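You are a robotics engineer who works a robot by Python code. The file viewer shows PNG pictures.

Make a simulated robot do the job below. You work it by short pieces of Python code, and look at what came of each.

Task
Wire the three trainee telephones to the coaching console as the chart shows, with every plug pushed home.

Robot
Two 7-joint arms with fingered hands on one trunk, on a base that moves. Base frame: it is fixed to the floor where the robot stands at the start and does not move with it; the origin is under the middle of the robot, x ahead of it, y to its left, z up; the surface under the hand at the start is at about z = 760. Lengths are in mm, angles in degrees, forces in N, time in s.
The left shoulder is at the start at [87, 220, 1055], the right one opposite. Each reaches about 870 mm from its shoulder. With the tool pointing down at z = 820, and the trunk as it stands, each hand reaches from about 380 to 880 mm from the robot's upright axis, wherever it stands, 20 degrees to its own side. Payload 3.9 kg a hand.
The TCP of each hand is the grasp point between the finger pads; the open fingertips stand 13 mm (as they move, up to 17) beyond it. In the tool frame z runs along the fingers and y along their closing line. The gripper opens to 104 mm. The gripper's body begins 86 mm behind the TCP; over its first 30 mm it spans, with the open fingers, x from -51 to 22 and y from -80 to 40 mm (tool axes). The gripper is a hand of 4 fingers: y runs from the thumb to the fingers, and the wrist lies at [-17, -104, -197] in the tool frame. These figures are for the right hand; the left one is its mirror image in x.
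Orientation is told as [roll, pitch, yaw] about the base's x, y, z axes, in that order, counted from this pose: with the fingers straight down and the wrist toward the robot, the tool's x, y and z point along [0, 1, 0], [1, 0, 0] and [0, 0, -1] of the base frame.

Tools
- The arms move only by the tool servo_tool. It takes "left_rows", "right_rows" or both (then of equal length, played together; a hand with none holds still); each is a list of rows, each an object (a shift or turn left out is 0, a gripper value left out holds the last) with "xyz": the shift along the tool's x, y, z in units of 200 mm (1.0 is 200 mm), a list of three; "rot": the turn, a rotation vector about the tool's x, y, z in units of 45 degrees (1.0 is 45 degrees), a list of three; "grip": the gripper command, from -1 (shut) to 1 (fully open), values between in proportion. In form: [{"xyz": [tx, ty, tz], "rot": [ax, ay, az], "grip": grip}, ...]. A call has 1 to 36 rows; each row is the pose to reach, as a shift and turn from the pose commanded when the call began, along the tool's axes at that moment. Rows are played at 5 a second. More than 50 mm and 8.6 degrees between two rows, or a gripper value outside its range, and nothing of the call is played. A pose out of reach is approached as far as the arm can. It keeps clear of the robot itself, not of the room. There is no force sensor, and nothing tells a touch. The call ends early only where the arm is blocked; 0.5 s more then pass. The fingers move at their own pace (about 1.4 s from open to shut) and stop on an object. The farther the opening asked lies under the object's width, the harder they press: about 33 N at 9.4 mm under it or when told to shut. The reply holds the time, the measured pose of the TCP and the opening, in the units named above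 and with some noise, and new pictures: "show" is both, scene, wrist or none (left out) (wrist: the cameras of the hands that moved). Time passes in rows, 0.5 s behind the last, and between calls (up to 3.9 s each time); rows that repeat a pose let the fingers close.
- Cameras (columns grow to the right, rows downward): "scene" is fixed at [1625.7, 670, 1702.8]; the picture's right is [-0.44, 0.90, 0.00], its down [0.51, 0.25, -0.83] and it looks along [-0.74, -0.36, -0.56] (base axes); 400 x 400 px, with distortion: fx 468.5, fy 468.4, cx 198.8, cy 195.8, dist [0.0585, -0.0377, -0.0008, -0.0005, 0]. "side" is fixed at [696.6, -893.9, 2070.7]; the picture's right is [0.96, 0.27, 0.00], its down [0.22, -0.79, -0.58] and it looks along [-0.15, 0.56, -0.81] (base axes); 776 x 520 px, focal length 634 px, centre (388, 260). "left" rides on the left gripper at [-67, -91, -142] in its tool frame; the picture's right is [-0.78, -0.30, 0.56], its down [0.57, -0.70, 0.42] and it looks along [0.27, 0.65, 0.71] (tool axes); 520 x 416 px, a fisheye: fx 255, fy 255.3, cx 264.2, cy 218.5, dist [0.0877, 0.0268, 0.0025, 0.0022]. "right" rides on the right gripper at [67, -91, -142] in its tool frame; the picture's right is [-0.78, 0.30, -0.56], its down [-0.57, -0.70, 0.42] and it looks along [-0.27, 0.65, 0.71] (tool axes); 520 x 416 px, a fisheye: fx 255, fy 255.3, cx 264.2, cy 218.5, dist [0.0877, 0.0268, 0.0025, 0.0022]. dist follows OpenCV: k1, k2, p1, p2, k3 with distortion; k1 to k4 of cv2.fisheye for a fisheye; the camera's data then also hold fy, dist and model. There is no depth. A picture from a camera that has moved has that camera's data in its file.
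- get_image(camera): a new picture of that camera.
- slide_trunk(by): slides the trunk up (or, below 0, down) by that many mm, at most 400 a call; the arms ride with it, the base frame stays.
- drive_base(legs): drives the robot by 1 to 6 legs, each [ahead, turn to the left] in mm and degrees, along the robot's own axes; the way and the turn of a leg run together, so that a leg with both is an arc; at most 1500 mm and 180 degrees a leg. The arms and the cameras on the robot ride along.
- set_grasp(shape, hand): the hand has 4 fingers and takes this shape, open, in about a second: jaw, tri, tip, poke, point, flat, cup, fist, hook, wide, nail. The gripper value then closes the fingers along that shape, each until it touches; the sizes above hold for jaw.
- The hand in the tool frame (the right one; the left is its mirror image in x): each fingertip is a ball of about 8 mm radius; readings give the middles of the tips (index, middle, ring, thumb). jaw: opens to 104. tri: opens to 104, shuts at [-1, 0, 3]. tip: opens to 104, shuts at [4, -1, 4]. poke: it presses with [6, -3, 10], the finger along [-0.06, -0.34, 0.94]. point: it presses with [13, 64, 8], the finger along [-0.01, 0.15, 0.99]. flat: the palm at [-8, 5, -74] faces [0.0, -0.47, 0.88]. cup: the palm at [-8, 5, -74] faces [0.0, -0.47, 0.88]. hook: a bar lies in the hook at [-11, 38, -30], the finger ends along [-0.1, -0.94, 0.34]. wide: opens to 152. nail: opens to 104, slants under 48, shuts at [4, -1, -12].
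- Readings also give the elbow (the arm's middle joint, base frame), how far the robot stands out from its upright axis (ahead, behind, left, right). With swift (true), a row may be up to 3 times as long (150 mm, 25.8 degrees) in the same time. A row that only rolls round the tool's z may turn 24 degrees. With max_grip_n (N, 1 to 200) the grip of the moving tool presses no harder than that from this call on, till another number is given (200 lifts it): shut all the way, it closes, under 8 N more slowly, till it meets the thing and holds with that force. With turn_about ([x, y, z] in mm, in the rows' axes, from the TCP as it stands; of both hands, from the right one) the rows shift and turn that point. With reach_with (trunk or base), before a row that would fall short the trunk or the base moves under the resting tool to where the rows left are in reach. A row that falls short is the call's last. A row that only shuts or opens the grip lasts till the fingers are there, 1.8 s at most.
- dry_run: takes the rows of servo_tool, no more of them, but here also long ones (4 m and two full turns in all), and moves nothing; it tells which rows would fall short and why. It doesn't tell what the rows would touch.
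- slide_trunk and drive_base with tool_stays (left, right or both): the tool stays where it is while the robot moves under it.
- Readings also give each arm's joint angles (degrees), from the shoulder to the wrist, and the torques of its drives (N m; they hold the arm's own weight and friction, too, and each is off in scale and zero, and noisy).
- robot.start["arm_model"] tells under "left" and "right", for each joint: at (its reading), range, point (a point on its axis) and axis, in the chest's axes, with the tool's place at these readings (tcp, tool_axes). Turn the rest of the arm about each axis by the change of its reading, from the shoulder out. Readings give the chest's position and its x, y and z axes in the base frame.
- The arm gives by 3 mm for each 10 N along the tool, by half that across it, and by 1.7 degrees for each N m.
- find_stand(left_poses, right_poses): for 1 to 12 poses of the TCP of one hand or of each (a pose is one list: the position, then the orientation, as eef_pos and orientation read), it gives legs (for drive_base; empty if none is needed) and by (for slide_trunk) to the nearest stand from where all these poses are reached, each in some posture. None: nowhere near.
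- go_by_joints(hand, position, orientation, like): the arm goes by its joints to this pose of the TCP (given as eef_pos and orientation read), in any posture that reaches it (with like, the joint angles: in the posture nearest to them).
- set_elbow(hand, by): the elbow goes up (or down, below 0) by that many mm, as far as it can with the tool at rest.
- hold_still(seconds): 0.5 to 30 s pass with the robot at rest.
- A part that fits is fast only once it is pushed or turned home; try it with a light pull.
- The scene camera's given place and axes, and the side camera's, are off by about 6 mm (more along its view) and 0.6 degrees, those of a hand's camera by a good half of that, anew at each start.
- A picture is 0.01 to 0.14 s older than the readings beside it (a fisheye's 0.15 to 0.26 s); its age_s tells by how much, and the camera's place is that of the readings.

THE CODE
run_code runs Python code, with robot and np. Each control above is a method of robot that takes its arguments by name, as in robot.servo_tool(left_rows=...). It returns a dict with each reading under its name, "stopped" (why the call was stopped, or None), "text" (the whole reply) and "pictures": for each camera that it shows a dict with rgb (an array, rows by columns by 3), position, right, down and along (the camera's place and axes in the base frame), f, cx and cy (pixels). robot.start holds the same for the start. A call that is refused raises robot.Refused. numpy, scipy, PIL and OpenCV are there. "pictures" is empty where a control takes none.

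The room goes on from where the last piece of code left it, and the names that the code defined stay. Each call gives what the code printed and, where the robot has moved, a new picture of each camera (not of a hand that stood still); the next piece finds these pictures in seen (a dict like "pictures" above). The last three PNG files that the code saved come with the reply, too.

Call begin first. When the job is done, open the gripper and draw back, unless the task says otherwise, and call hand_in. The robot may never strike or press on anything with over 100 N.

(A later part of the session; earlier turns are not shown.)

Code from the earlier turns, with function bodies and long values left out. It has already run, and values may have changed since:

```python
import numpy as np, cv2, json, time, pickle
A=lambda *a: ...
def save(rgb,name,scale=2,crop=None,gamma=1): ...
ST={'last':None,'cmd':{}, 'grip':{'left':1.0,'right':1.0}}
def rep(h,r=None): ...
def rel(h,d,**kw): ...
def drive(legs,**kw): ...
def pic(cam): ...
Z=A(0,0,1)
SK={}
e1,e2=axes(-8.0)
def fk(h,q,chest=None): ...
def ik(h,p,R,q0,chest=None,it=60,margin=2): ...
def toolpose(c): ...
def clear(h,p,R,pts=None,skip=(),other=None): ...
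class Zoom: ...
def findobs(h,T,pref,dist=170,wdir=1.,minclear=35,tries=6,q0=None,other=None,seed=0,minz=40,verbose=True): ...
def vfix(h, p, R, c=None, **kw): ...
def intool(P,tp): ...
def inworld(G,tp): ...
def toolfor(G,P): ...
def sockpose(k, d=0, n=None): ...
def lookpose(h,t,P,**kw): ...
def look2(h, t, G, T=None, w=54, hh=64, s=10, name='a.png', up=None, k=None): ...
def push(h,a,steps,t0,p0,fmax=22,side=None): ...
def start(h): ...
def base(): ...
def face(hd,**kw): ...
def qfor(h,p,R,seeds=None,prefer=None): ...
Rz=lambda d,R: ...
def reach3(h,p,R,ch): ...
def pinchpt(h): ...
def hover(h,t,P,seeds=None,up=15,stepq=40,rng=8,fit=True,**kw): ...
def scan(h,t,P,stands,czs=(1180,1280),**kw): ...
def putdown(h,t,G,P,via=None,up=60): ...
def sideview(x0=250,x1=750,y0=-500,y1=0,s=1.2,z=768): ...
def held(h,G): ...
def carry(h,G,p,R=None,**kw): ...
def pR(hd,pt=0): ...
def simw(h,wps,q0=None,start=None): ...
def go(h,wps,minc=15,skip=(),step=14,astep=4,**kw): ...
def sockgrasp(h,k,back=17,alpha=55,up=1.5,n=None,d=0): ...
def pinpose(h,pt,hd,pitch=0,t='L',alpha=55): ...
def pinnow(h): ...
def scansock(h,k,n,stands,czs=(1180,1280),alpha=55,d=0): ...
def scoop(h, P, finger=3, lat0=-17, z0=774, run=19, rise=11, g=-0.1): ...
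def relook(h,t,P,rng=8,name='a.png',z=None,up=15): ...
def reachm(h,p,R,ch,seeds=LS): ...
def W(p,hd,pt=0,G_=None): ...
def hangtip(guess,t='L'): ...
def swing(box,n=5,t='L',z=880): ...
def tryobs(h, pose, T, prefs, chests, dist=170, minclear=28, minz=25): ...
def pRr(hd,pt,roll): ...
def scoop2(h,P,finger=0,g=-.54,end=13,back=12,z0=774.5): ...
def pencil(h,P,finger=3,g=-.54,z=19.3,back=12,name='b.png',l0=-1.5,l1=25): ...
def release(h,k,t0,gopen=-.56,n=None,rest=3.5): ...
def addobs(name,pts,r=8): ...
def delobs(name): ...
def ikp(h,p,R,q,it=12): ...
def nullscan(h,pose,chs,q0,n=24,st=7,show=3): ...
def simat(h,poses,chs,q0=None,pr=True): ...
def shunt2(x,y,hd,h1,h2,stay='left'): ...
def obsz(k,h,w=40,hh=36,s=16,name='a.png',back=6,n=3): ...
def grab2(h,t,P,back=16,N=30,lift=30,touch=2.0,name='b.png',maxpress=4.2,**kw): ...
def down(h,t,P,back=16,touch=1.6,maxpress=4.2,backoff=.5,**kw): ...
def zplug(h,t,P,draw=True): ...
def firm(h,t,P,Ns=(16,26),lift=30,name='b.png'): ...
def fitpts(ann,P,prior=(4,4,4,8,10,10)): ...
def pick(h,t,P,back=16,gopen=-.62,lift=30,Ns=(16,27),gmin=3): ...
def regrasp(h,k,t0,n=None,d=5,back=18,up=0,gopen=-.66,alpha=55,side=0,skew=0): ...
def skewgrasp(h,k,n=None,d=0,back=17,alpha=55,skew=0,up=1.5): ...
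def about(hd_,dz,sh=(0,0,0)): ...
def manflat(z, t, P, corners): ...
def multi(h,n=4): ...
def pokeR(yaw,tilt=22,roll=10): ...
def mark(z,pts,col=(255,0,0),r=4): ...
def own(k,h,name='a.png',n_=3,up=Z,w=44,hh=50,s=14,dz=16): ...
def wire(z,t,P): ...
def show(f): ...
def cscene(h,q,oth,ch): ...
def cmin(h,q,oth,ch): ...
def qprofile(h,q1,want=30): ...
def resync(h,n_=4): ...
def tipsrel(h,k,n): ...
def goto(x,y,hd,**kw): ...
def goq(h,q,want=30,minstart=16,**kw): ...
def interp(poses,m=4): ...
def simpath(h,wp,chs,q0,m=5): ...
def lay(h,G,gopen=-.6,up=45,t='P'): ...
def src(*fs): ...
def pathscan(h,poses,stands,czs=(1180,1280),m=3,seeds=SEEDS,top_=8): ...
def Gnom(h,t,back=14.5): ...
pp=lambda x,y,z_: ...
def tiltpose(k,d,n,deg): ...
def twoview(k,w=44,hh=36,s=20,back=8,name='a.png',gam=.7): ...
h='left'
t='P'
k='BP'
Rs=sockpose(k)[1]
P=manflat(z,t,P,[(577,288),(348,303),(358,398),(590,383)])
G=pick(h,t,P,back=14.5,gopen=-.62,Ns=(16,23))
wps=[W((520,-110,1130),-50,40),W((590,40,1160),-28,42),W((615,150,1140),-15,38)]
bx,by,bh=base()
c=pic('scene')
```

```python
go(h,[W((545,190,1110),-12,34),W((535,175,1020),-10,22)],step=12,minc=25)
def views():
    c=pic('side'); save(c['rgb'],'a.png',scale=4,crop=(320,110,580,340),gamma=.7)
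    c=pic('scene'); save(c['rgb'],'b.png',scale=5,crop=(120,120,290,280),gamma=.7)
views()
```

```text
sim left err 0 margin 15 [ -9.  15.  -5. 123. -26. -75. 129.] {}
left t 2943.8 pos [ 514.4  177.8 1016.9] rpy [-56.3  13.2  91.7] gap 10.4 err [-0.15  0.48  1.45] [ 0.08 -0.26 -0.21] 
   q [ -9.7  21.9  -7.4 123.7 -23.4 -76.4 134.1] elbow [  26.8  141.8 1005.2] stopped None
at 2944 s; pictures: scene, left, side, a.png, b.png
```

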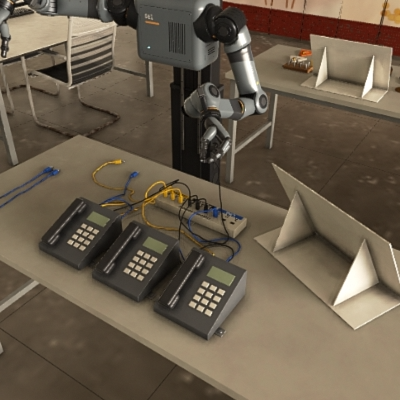

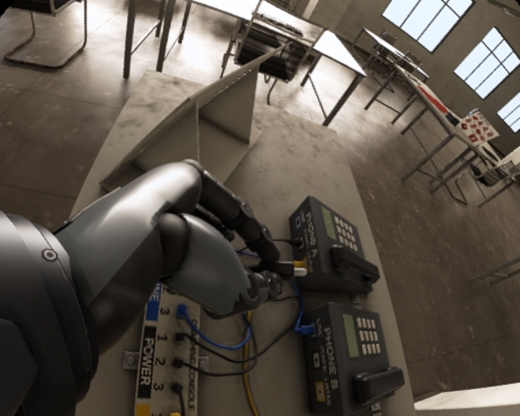

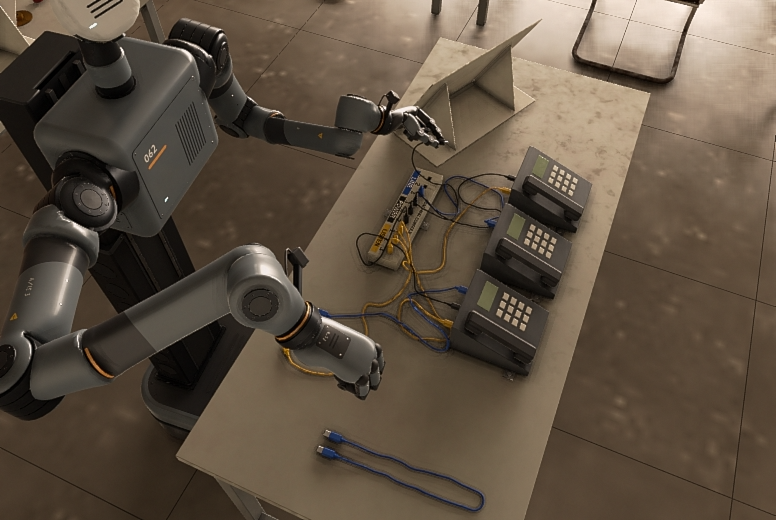

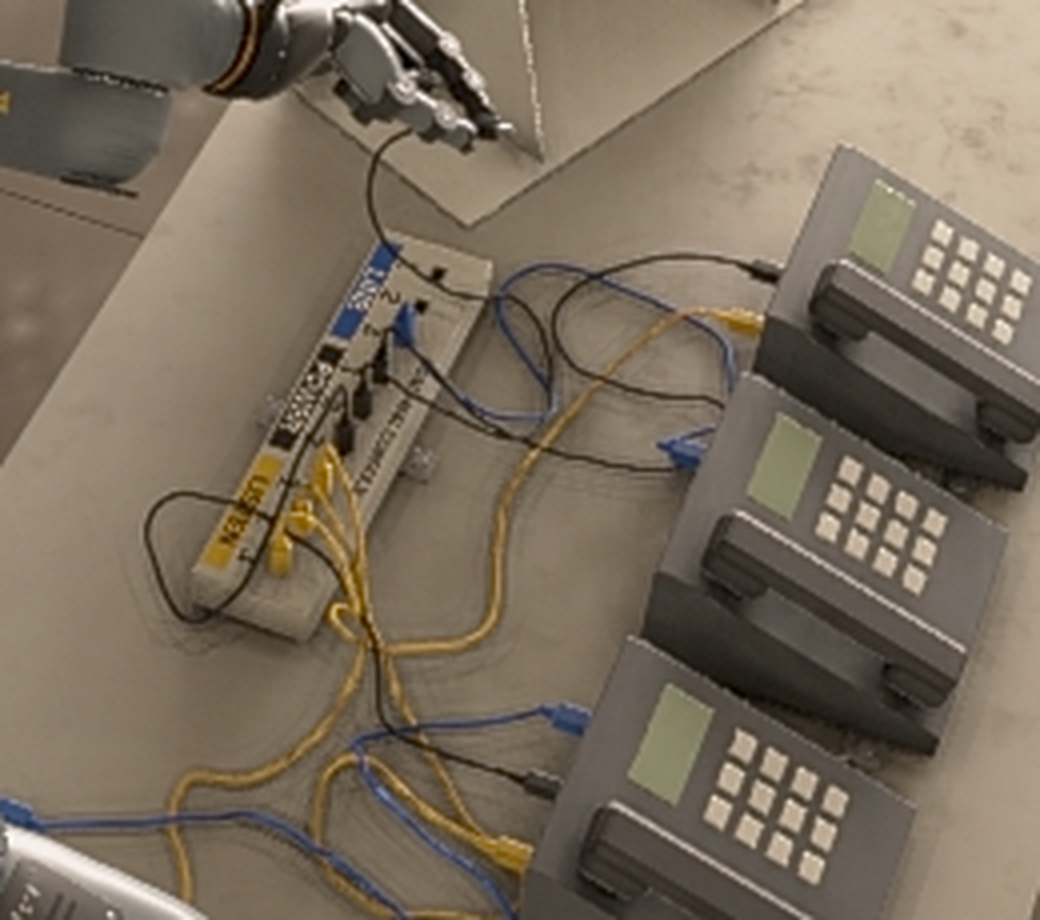

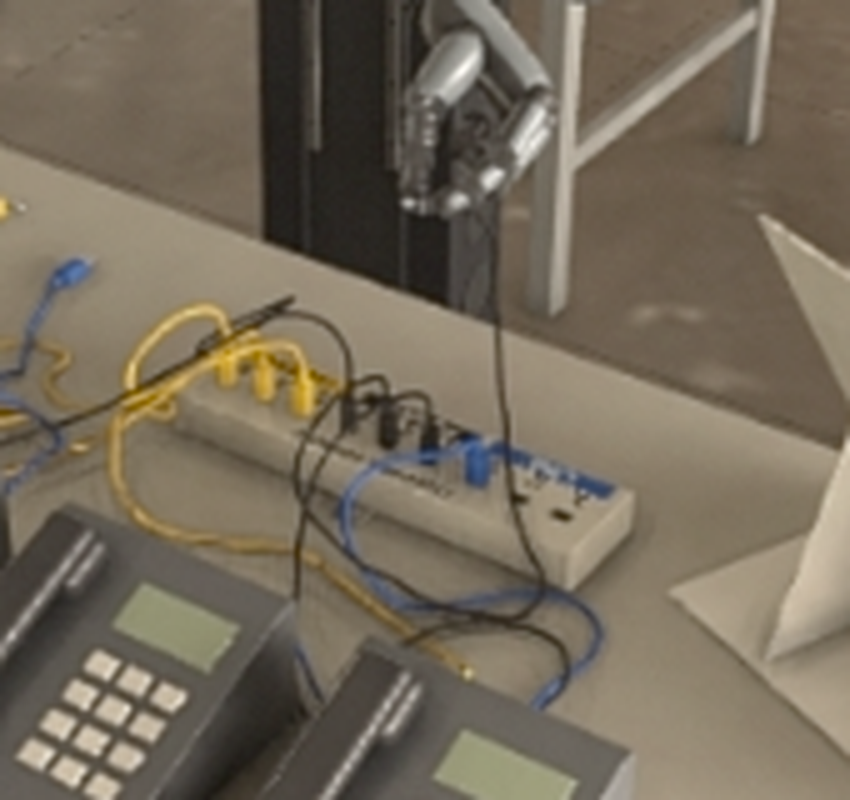

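```python
go(h,[W((610,160,980),-8,14),W((635,125,900),-4,5)],step=12,minc=25)
views()
out=look2(h,t,G) if False else None
c=multi(h,3); Pn=inworld(G,toolpose(c)); zw=Zoom(c,Pn[0]-Pn[1][:,0]*10,w=56,h=44,s=14)
save(np.hstack([zw.im,wire(zw,t,Pn)]),'c.png',scale=1,gamma=.65)
```

```text
sim left err 0 margin 27 [ 16.  10. -12.  84. -29. -83. 136.] {}
left t 2947.4 pos [613.5 124.5 902.4] rpy [-39.3   9.1 101. ] gap 7.6 err [-0.49 -0.7   0.75] [ 0.15 -0.08 -0.27] 
   q [ 15.9  15.  -16.1  84.9 -25.  -84.7 138.7] elbow [ 161.    92.8 1010.9] stopped None
at 2948 s; pictures: scene, left, side, a.png, b.png, c.png
```

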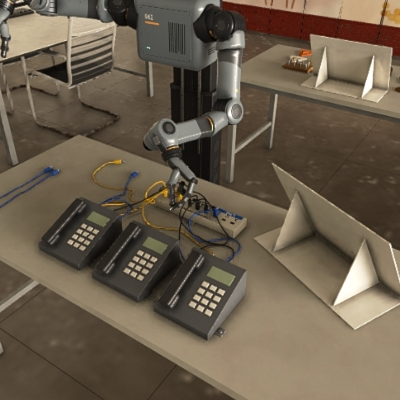

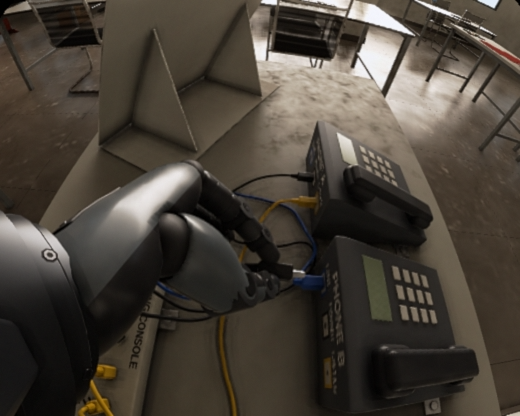

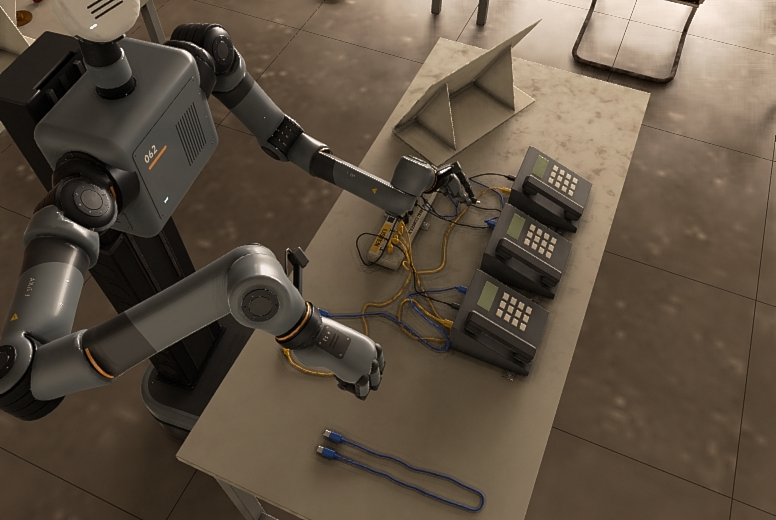

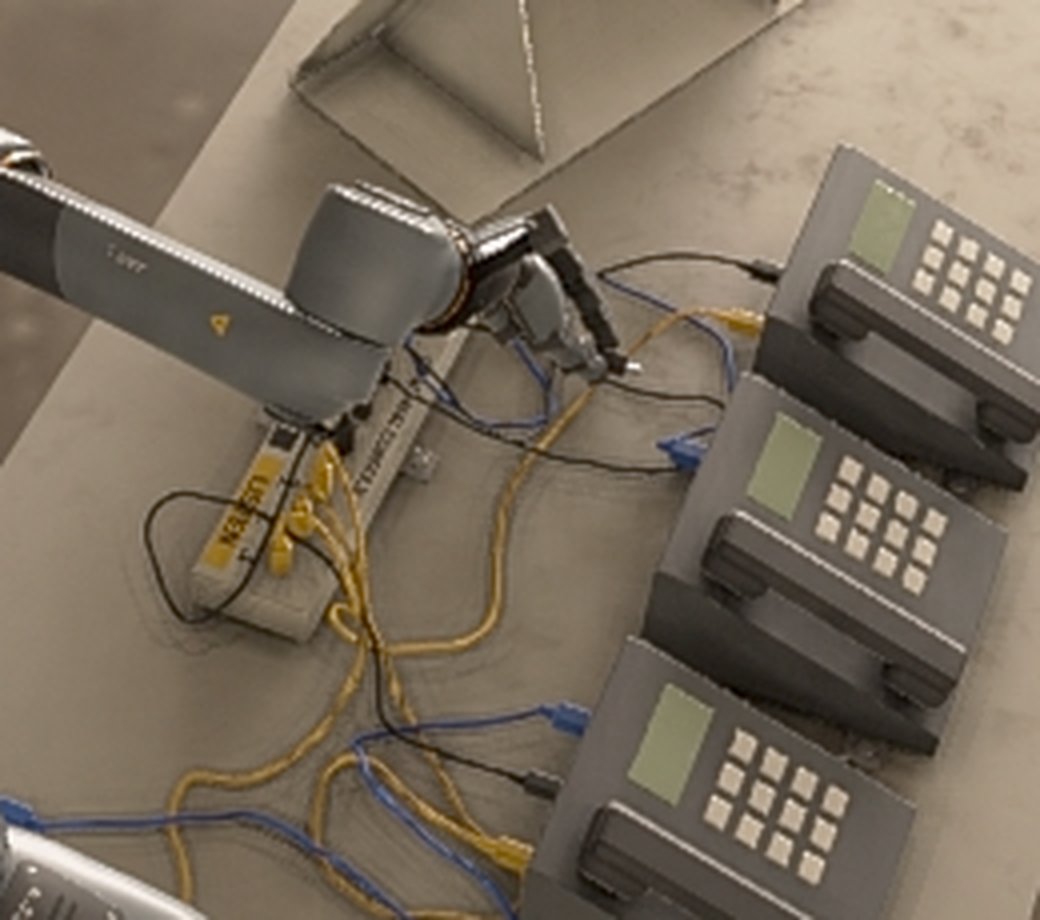

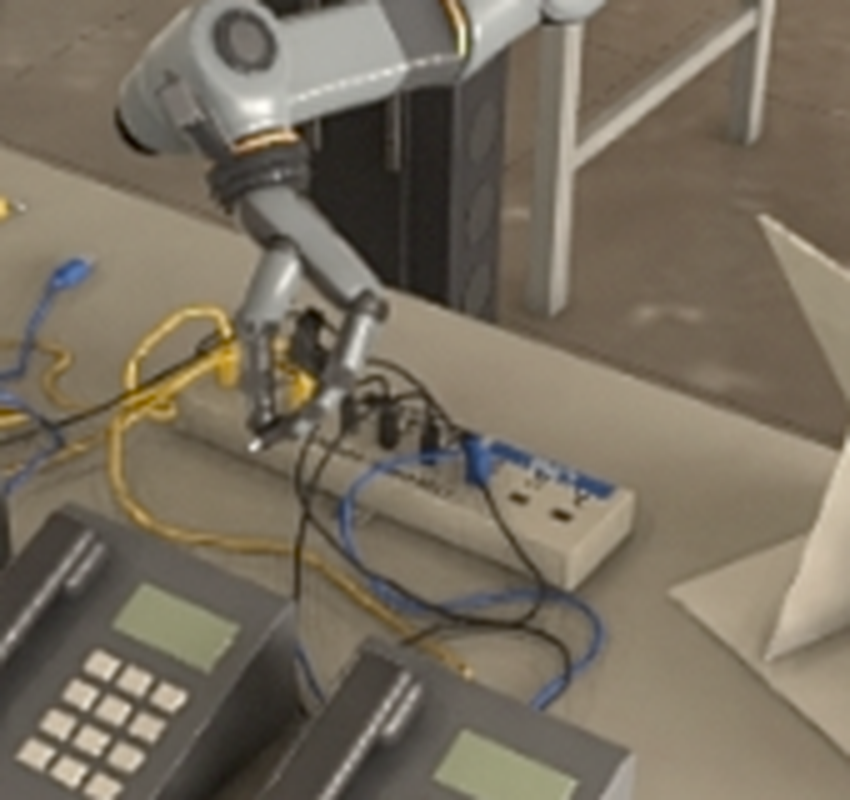

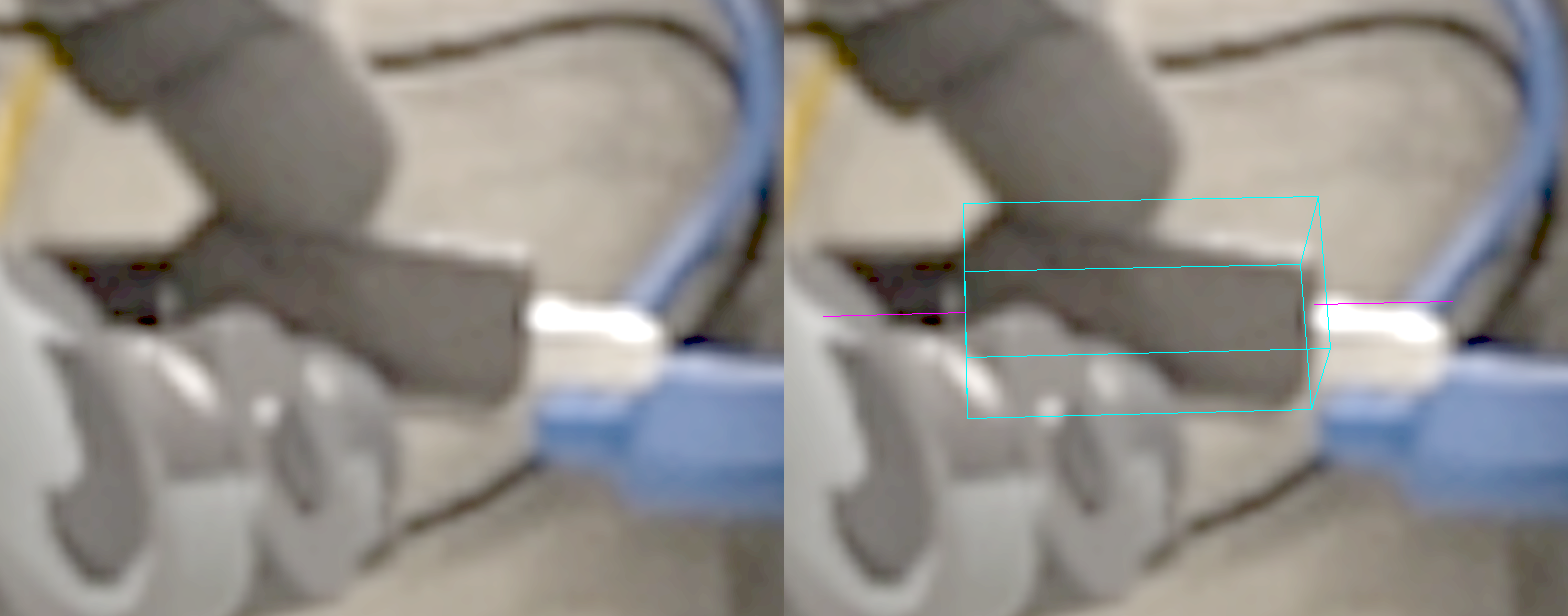

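```python
P2=fitpts([(zw,(10,0,0),662,352),(zw,(0,0,0),528,333),(zw,(-25,0,0),172,290)],Pn,prior=(3,3,.5,2,2,12))
G=intool(P2,toolpose(c))
go(h,[toolfor(G,(SK[k]-e1*50+Z*45,Rs)),toolfor(G,(SK[k]-e1*42+Z*5,Rs))],step=10,minc=8)
bx,by,bh=base()
o=tryobs('left',toolfor(G,sockpose(k,15)),SK[k]-e1*15,[(-.25,-.9,.35),(-.4,-.8,.4)],[(bx,by,bh,1280),(bx+40,by,bh,1280),(bx+40,by,bh-10,1220)])
```

```text
fit dx [-0.64 -2.25  0.01  0.02  0.23 -8.98] res mm [ 0.  -0.1 -0.3  0.   0.3  0. ]
sim left err 0 margin 24 [ 24.   6. -14.  59. -31. -78. 148.] {'plugKY2': (9, 'hand15'), 'plugKY1': (7, 'hand14'), 'plugBL': (15, 'hand0'), 'plugKL3': (31, 'hand11'), 'plugKY3': (30, 'hand15'), 'archB': (10, 'hand11'), 'plugKP3': (7, 'hand14'), 'plugKP2': (7, 'hand14'), 'plugKP1': (11, 'hand14')}
every row is in reach
left fingertips at the last pose, as now bent (base frame): [[635.0, 113.0, 810.0], [589.0, 94.0, 851.0], [571.0, 86.0, 847.0], [634.0, 90.0, 808.0]]
Traceback (most recent call last):
  File "code466", line 3, in <module>
    go(h,[toolfor(G,(SK[k]-e1*50+Z*45,Rs)),toolfor(G,(SK[k]-e1*42+Z*5,Rs))],step=10,minc=8)
    ~~^^^^^^^^^^^^^^^^^^^^^^^^^^^^^^^^^^^^^^^^^^^^^^^^^^^^^^^^^^^^^^^^^^^^^^^^^^^^^^^^^^^^^
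  File "code113", line 13, in go
    if bad or 'every row is in reach' not in r['text']: print(r['text'][:600]); raise RuntimeError('not played %s'%bad)
                                                                                ^^^^^^^^^^^^^^^^^^^^^^^^^^^^^^^^^^^^^^^
RuntimeError: not played {'plugKY1': (7, 'hand14'), 'plugKP3': (7, 'hand14'), 'plugKP2': (7, 'hand14')}
at 2948 s; pictures: scene, side
```

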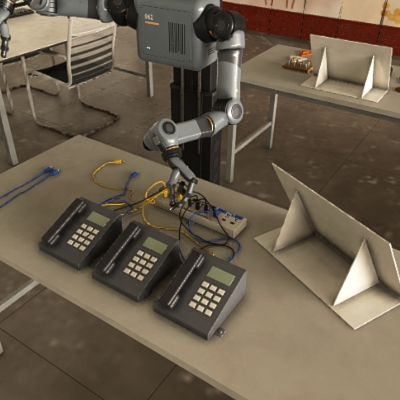

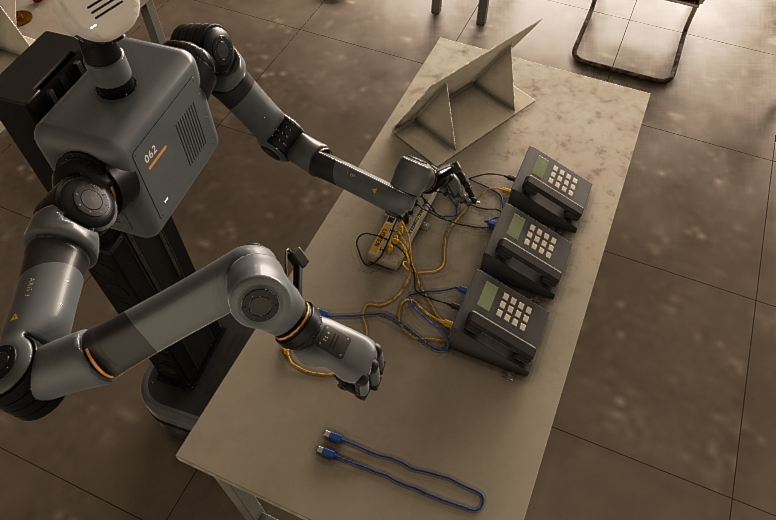

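```python
go(h,[toolfor(G,(SK[k]-e1*36+Z*55,Rs)),toolfor(G,(SK[k]-e1*28+Z*12,Rs))],step=8,minc=10)
bx,by,bh=base()
o=tryobs('left',toolfor(G,sockpose(k,15)),SK[k]-e1*15,[(-.25,-.9,.35),(-.4,-.8,.4)],[(bx,by,bh,1280),(bx+40,by,bh,1280),(bx+40,by,bh-10,1220)])
```

```text
sim left err 0 margin 24 [ 27.   7. -14.  55. -30. -78. 148.] {'phoneB': (30, 'hand5'), 'plugKY2': (23, 'hand15'), 'plugKY1': (21, 'hand14'), 'plugBL': (7, 'hand1'), 'plugKY3': (30, 'hand15'), 'archB': (23, 'hand11'), 'plugKP3': (21, 'hand14'), 'plugKP2': (21, 'hand14'), 'plugKP1': (21, 'hand14')}
every row is in reach
left fingertips at the last pose, as now bent (base frame): [[649.0, 111.0, 817.0], [603.0, 92.0, 858.0], [585.0, 84.0, 854.0], [648.0, 88.0, 815.0]]
Traceback (most recent call last):
  File "code467", line 1, in <module>
    go(h,[toolfor(G,(SK[k]-e1*36+Z*55,Rs)),toolfor(G,(SK[k]-e1*28+Z*12,Rs))],step=8,minc=10)
    ~~^^^^^^^^^^^^^^^^^^^^^^^^^^^^^^^^^^^^^^^^^^^^^^^^^^^^^^^^^^^^^^^^^^^^^^^^^^^^^^^^^^^^^^
  File "code113", line 13, in go
    if bad or 'every row is in reach' not in r['text']: print(r['text'][:600]); raise RuntimeError('not played %s'%bad)
                                                                                ^^^^^^^^^^^^^^^^^^^^^^^^^^^^^^^^^^^^^^^
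RuntimeError: not played {'plugBL': (7, 'hand1')}
at 2948 s; pictures: scene, side
```

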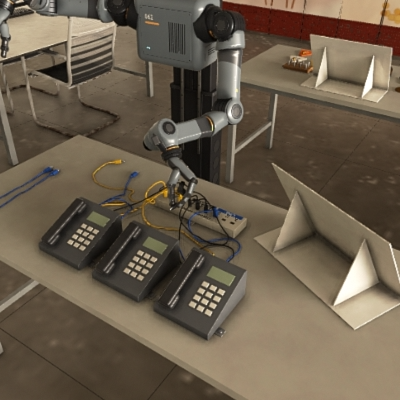

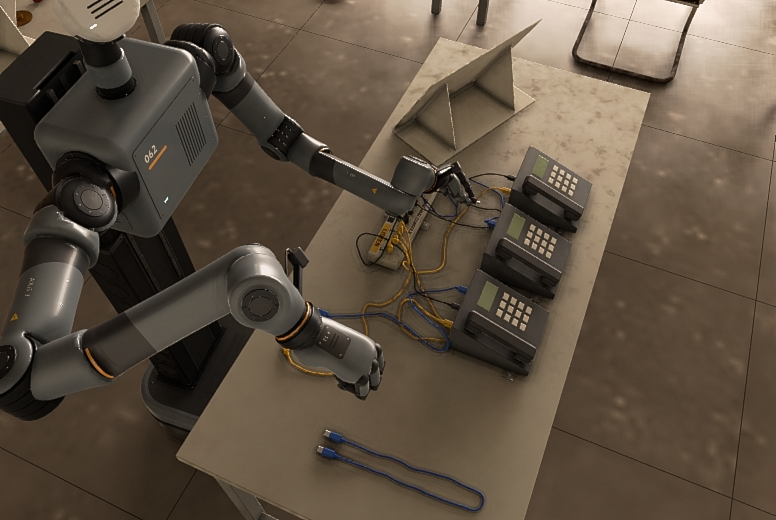

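```python
bx,by,bh=base()
o=tryobs('left',toolfor(G,sockpose(k,15)),SK[k]-e1*15,[(-.25,-.9,.35),(-.4,-.8,.4)],[(bx,by,bh,1280),(bx+40,by,bh,1280),(bx+40,by-5,bh-10,1280),(bx+40,by-5,bh-10,1220)])
```

```text
chest (np.float64(-34.4), np.float64(-183.8), np.float64(-2.6), 1280) worker err 0 margin 21 [ 31.   5. -12.  45. -32. -73. 151.]
obs right cost 3.7 q [ 36.  -3. -32.  55.  56. -58. 109.] cam [ 606. -170.  948.] d 315 dir [-0.22 -0.85  0.47] pix [115. 230.] {'console': (39, 'hand12'), 'hsC': (33, 'hand18'), 'plugKY2': (47, 'hand5'), 'plugCY': (33, 'hand4'), 'plugCL': (37, 'hand3'), 'plugKY3': (44, 'hand10'), 'arch': (32, 'hand11'), 'plugCP': (33, 'hand4'), 'table': (30, 'hand2')}
obs right cost 10.0 q [  56.   19. -106.   76.  -32.  -77.  111.] cam [388. -87. 898.] d 357 dir [-0.81 -0.52  0.27] pix [ 70. 115.] {'other': (37, 'hand4/hand17')}
chest (np.float64(5.600000000000001), np.float64(-183.8), np.float64(-2.6), 1280) worker err 0 margin 24 [ 22.   4. -12.  59. -34. -77. 148.]
obs right cost 4.6 q [ 46.   9. -53.  59.  17. -10. -11.] cam [ 575. -166.  966.] d 328 dir [-0.31 -0.81  0.5 ] pix [ 95. 101.] {'hsC': (33, 'hand5')}
obs right cost 3.7 q [ 47.   6. -55.  53.  17.  -9. -12.] cam [ 574. -151.  951.] d 309 dir [-0.33 -0.81  0.49] pix [115. 103.] {'phoneC': (47, 'hand5'), 'hsC': (33, 'hand7'), 'other': (42, 'hand4/hand19')}
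chest (np.float64(5.600000000000001), np.float64(-188.8), np.float64(-12.6), 1280) worker err 0 margin 28 [ 12.   7.  -1.  70. -36. -77. 144.]
obs right cost 5.8 q [ 33.  -5. -34.  51.  94. -57.  74.] cam [ 581. -230.  919.] d 362 dir [-0.26 -0.91  0.33] pix [176. 151.] {'console': (42, 'hand11'), 'phoneC': (37, 'hand18'), 'hsC': (49, 'hand18'), 'plugCY': (48, 'hand4'), 'plugKY3': (33, 'hand5'), 'arch': (33, 'hand11'), 'plugCP': (48, 'hand4'), 'table': (35, 'hand13'), 'other': (38, 'hand5/hand17')}
obs right cost 6.8 q [ 41.  11. -60.  72.  62. -60.  73.] cam [ 544. -184.  994.] d 368 dir [-0.36 -0.77  0.53] pix [93. 97.] {'plugCY': (32, 'hand4'), 'plugCP': (42, 'hand3'), 'table': (39, 'hand11')}
chest (np.float64(5.600000000000001), np.float64(-188.8), np.float64(-12.6), 1220) worker err 0 margin 30 [ 12.   7.  -0.  81. -34. -85. 137.]
obs right cost 6.3 q [ 44.   7. -53.  75.  62. -72.  73.] cam [ 556. -161.  997.] d 347 dir [-0.35 -0.75  0.57] pix [110.  78.] {'plugCY': (33, 'hand3'), 'arch': (47, 'hand0'), 'plugCP': (33, 'hand3'), 'table': (42, 'hand11')}
obs right cost 5.5 q [ 41.   5. -50.  77.  56. -73.  82.] cam [ 561. -159.  998.] d 345 dir [-0.33 -0.75  0.57] pix [ 95. 107.] {'console': (49, 'hand0'), 'plugCY': (33, 'hand4'), 'arch': (46, 'hand0'), 'plugCP': (33, 'hand4'), 'table': (44, 'hand11')}
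at 2948 s; pictures: none, as the robot has not moved
```

```python
drive([[42,0]],tool_stays='left'); print(base())
go(h,[toolfor(G,(SK[k]-e1*36+Z*55,Rs)),toolfor(G,(SK[k]-e1*28+Z*10,Rs))],step=8,minc=10,skip=('plugBL',))
qh,_,_,pts_=ik(h,*toolfor(G,sockpose(k,10)),A(ST['last'][h+'_joint angles']))
qobs=findobs('right',SK[k]-e1*15,(-.33,-.83,.45),dist=200,minclear=28,minz=25,q0=[47,6,-55,53,17,-9,-12],other=(*toolfor(G,sockpose(k,10)),pts_),wdir=1.6,tries=3)
po,Ro,_=fk('right',qobs)[:3]; print(po,{a:v for a,v in clear('right',po,Ro).items() if v[0]<50})
qup=qfor('right',po+Z*110,Ro,seeds=[qobs])
```

```text
base [5.6, -188.6, -2.9] None
[   5.6 -188.6   -2.9]
sim left err 0 margin 26 [ 18.   6. -14.  67. -32. -80. 146.] {'phoneB': (30, 'hand5'), 'plugKY2': (23, 'hand15'), 'plugKY1': (21, 'hand14'), 'plugBL': (7, 'hand1'), 'plugKY3': (30, 'hand15'), 'archB': (22, 'hand13'), 'plugKP3': (21, 'hand14'), 'plugKP2': (21, 'hand14'), 'plugKP1': (21, 'hand14')}
left t 2952.4 pos [645.3 100.5 810.7] rpy [-34.4   8.1 107.1] gap 7.5 err [ 1.87 -0.63 -2.88] [-0.15  0.09  0.13] 
   q [ 18.8   9.6 -18.9  67.7 -27.6 -81.8 148.7] elbow [ 212.1   61.4 1015.1] stopped None
obs right cost 2.2 q [ 51.   1. -54.  42.  15.  -1. -16.] cam [ 596. -143.  939.] d 290 dir [-0.28 -0.83  0.48] pix [108.  79.] {'hsB': (41, 'hand1'), 'hsC': (33, 'hand7'), 'other': (38, 'hand4/hand19')}
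[760.05 -69.97 926.27] {'hsB': (41, 'hand1'), 'hsC': (33, 'hand7')}
qfor [ 58.  14. -61.  63.  16. -15.  -2.] margin 37
at 2952 s; pictures: scene, right, left, side
```

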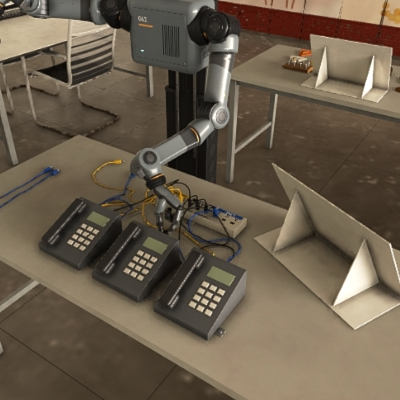

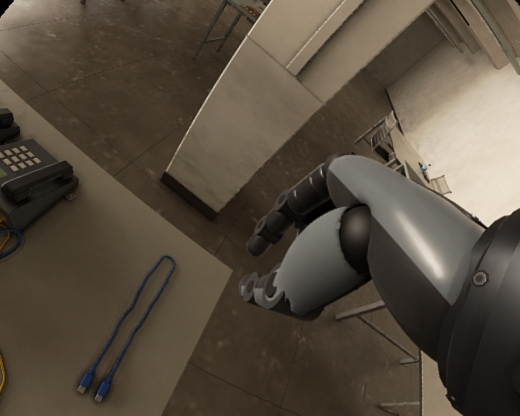

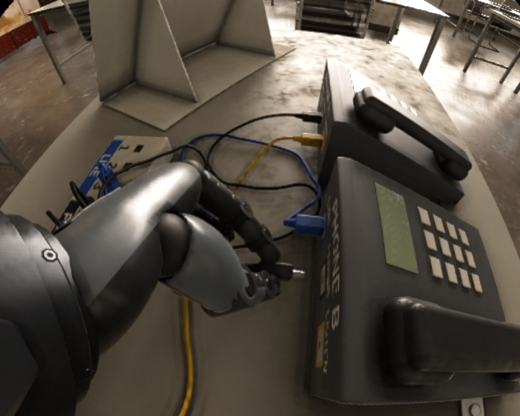

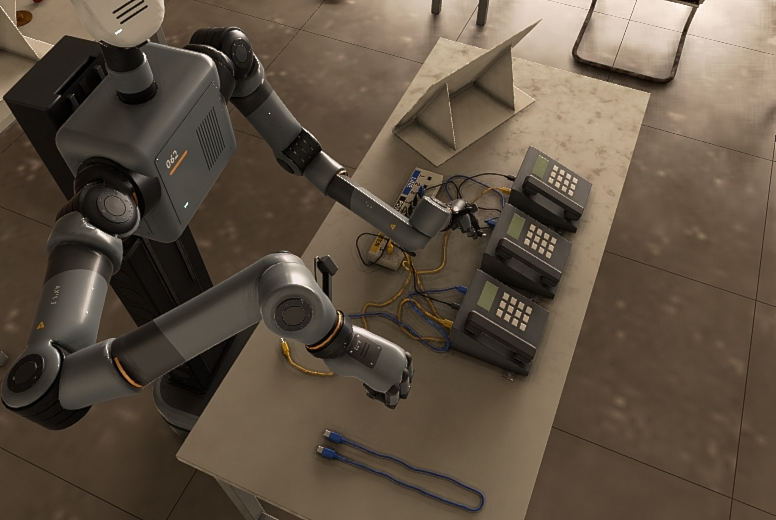

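```python
goq('right',qup)
go('right',[(po+Z*50,Ro),(po+Z*8,Ro)],minc=24)
vfix(h,*toolfor(G,sockpose(k,20)),step=5)
out=look2(h,t,G,T=SK[k]-e1*24,w=62,hh=50,s=10.5); zo,zw,P,tp=out
print(P[0]-SK[k],zo.px(SK[k]),zw.px(SK[k]),zo.ex,zo.ey,zw.ex,zw.ey)
```

```text
goq guard start 324 goal 72 worst 72 z 1227/1036 min 1036
goq vias 0 clear 30
right t 2960.5 pos [ 760.1  -70.1 1035.7] rpy [-47.1 -21.6  79.4] gap 14.0 err [ 0.31  0.03 -1.16] [-0.16  0.15 -0.09] 
   q [ 58.2  14.1 -61.   63.4  15.8 -15.4  -1.6] elbow [ 334.3 -421.5 1138.9] stopped None
right clear {}
sim right err 0 margin 25 [ 52.   2. -56.  42.   7.  -1.  -7.] {}
right t 2962.8 pos [758.8 -70.4 933.3] rpy [-47.  -21.7  79.4] gap 14.0 err [-1.25 -0.43 -0.97] [-0.03  0.21 -0.05] 
   q [ 51.6   1.9 -55.5  42.6   8.5  -1.5  -7.7] elbow [ 307.6 -369.2 1104.9] stopped None
vfix d [ 6.74 -0.65 -9.36] [ 0.2  -0.02  0.02]
loc left ['KL1', 'KL2'] shift [ 0.28 -0.69 -0.55] [-0.05  0.04 -0.01] rms 0.05
no sockets seen
pred right {'tip': [476.0, 255.0], 'base': [373.0, 262.0], 'rear': [111.0, 280.0], 'boot': [5.0, 288.0]}
pred left {'tip': [477.0, 268.0], 'base': [372.0, 266.0], 'rear': [109.0, 260.0], 'boot': [3.0, 258.0]}
[-19.29   2.49  -0.23] [572.04 244.5 ] [575.07 267.72] [ 0.96 -0.28  0.  ] [-0.14 -0.48 -0.87] [ 0.99 -0.14  0.05] [-0.11 -0.91 -0.39]
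at 2966 s; pictures: scene, right, left, side, a.png
```

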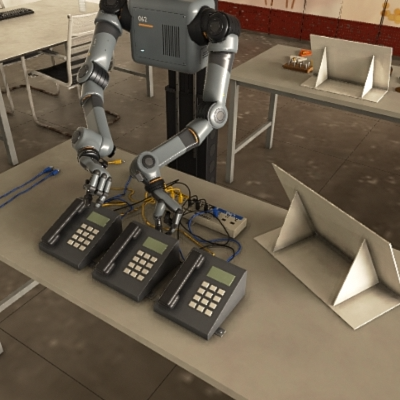

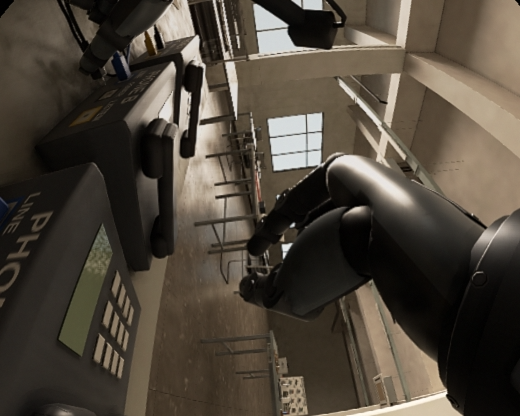

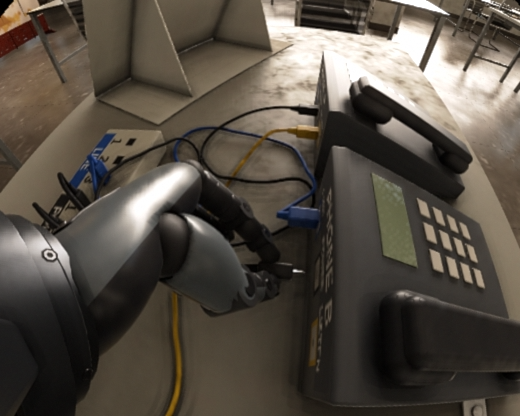

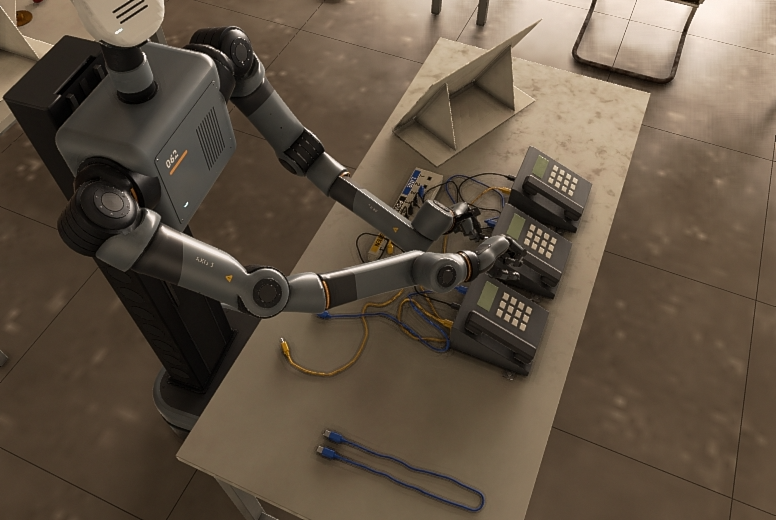

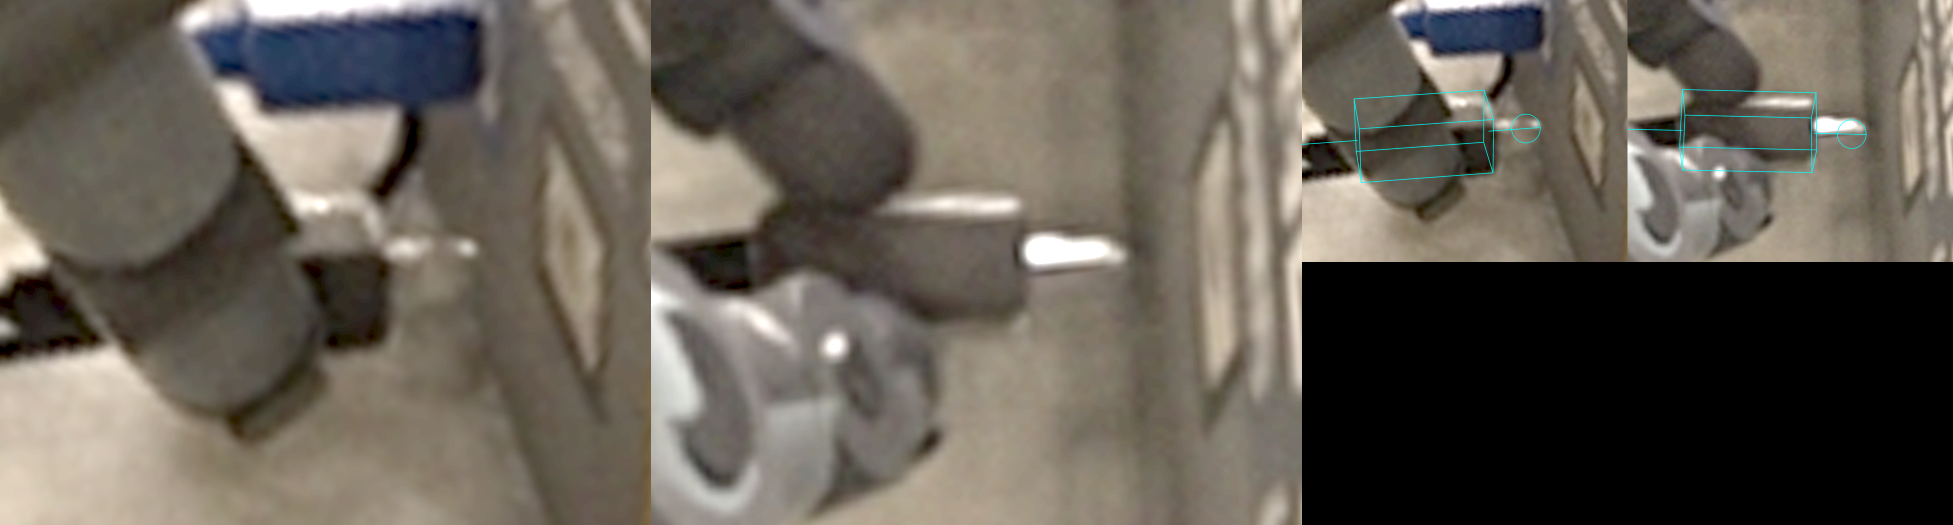

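```python
rel(h,e2*.9+Z*.6+e1*6,step=3,quiet=True,hold=2)
zs=twoview(k)
```

```text
sock [596. 359.] 10 out [400. 359.] ey [-0.07 -0.5  -0.86] ex [ 0.95 -0.29  0.09]
sock [598. 359.] 10 out [400. 360.] ey [-0.13 -0.91 -0.39] ex [ 0.98 -0.18  0.09]
at 2973 s; pictures: scene, left, side, a.png
```

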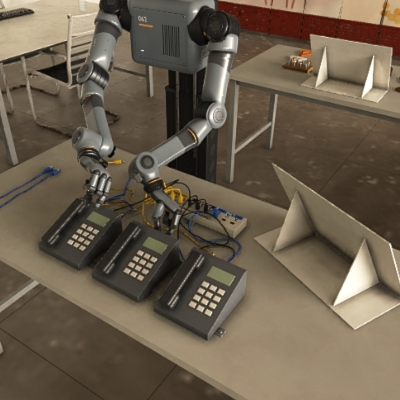

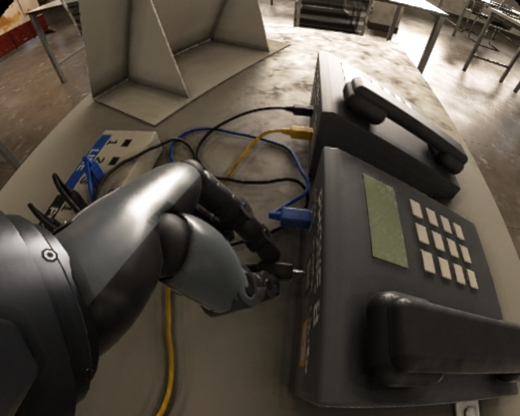

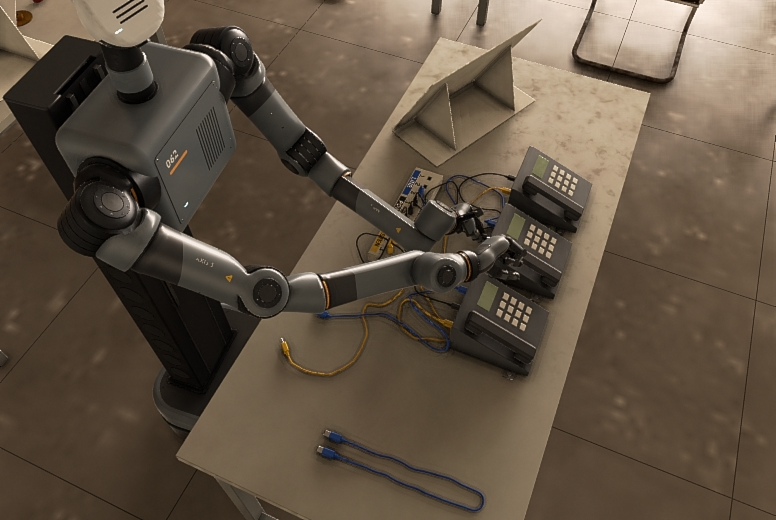

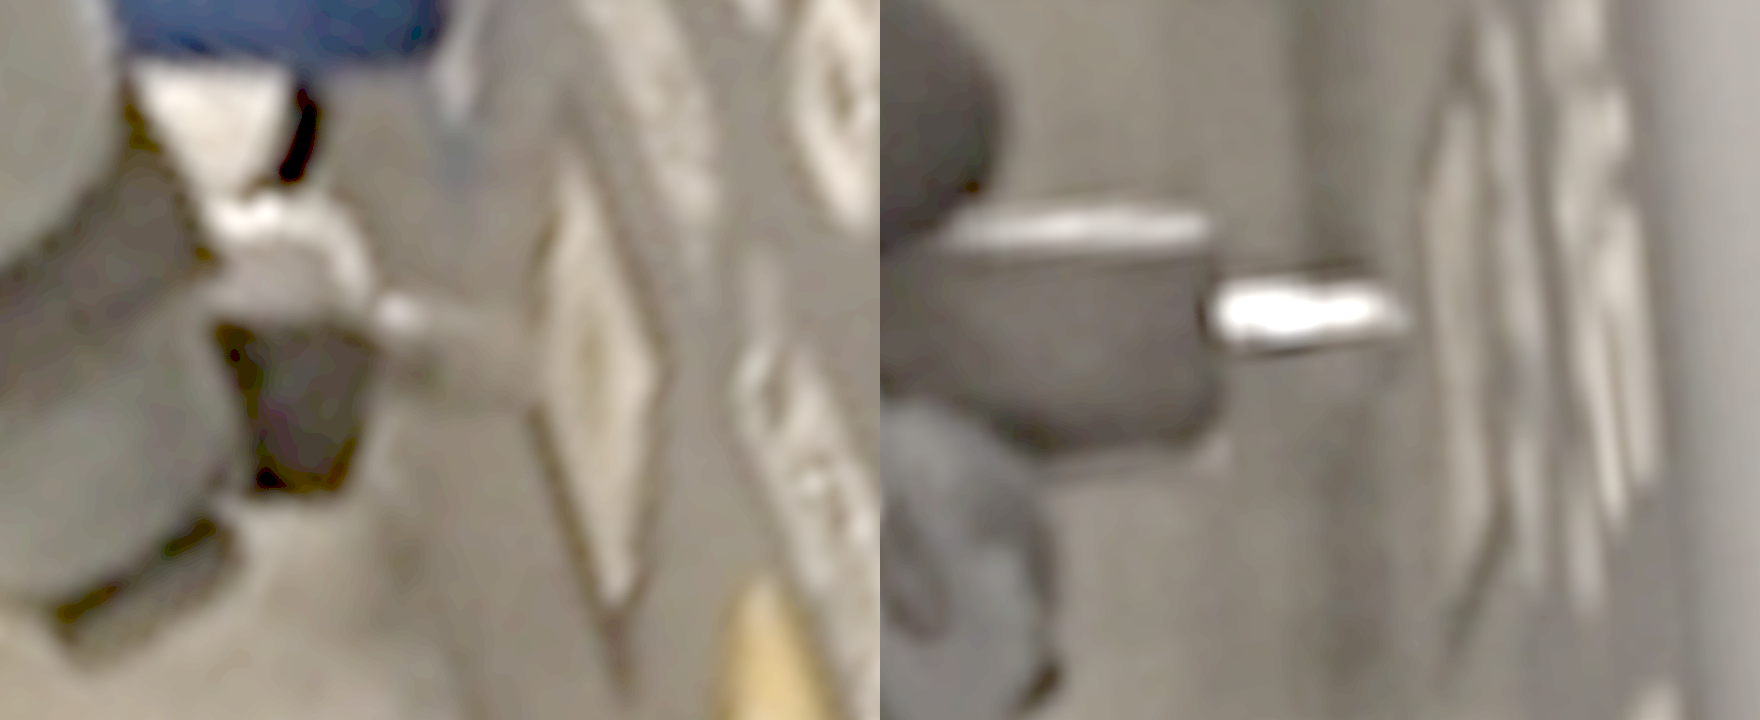

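```python
rel(h,-e2*.1-Z*1.35,quiet=True,hold=2)
t0,p0=start(h)
push(h,e1,[2,1.5,1.5,1.5,1.5,1.5,1.5],t0,p0,fmax=6)
zs=twoview(k,w=60,hh=44,s=15,back=14)
```

```text
cmd 2.0 meas 0.9 side [-0.2 -1.3  0.6] F [ 1.  1. -1.] gap 7.5
cmd 3.5 meas 3.3 side [-0.1 -0.4  0.8] F [-0.  0. -0.] gap 7.5
cmd 5.0 meas 5.0 side [-0.1 -0.4  1.1] F [-2.  1.  0.] gap 7.5
cmd 6.5 meas 6.6 side [0.2 1.5 2.8] F [-2.  3.  1.] gap 4.7
cmd 8.0 meas 7.0 side [0.2 1.3 2.7] F [-3.  5.  1.] gap 4.7
cmd 9.5 meas 7.5 side [0.  0.3 3.1] F [-5.  5.  2.] gap 4.7
cmd 11.0 meas 9.2 side [0.2 1.3 3. ] F [-5.  5.  2.] gap 4.7
sock [655. 330.] 10 out [509. 330.] ey [-0.07 -0.5  -0.86] ex [ 0.96 -0.27  0.08]
sock [659. 329.] 10 out [509. 330.] ey [-0.13 -0.91 -0.38] ex [ 0.99 -0.15  0.02]
at 2984 s; pictures: scene, left, side, a.png
```

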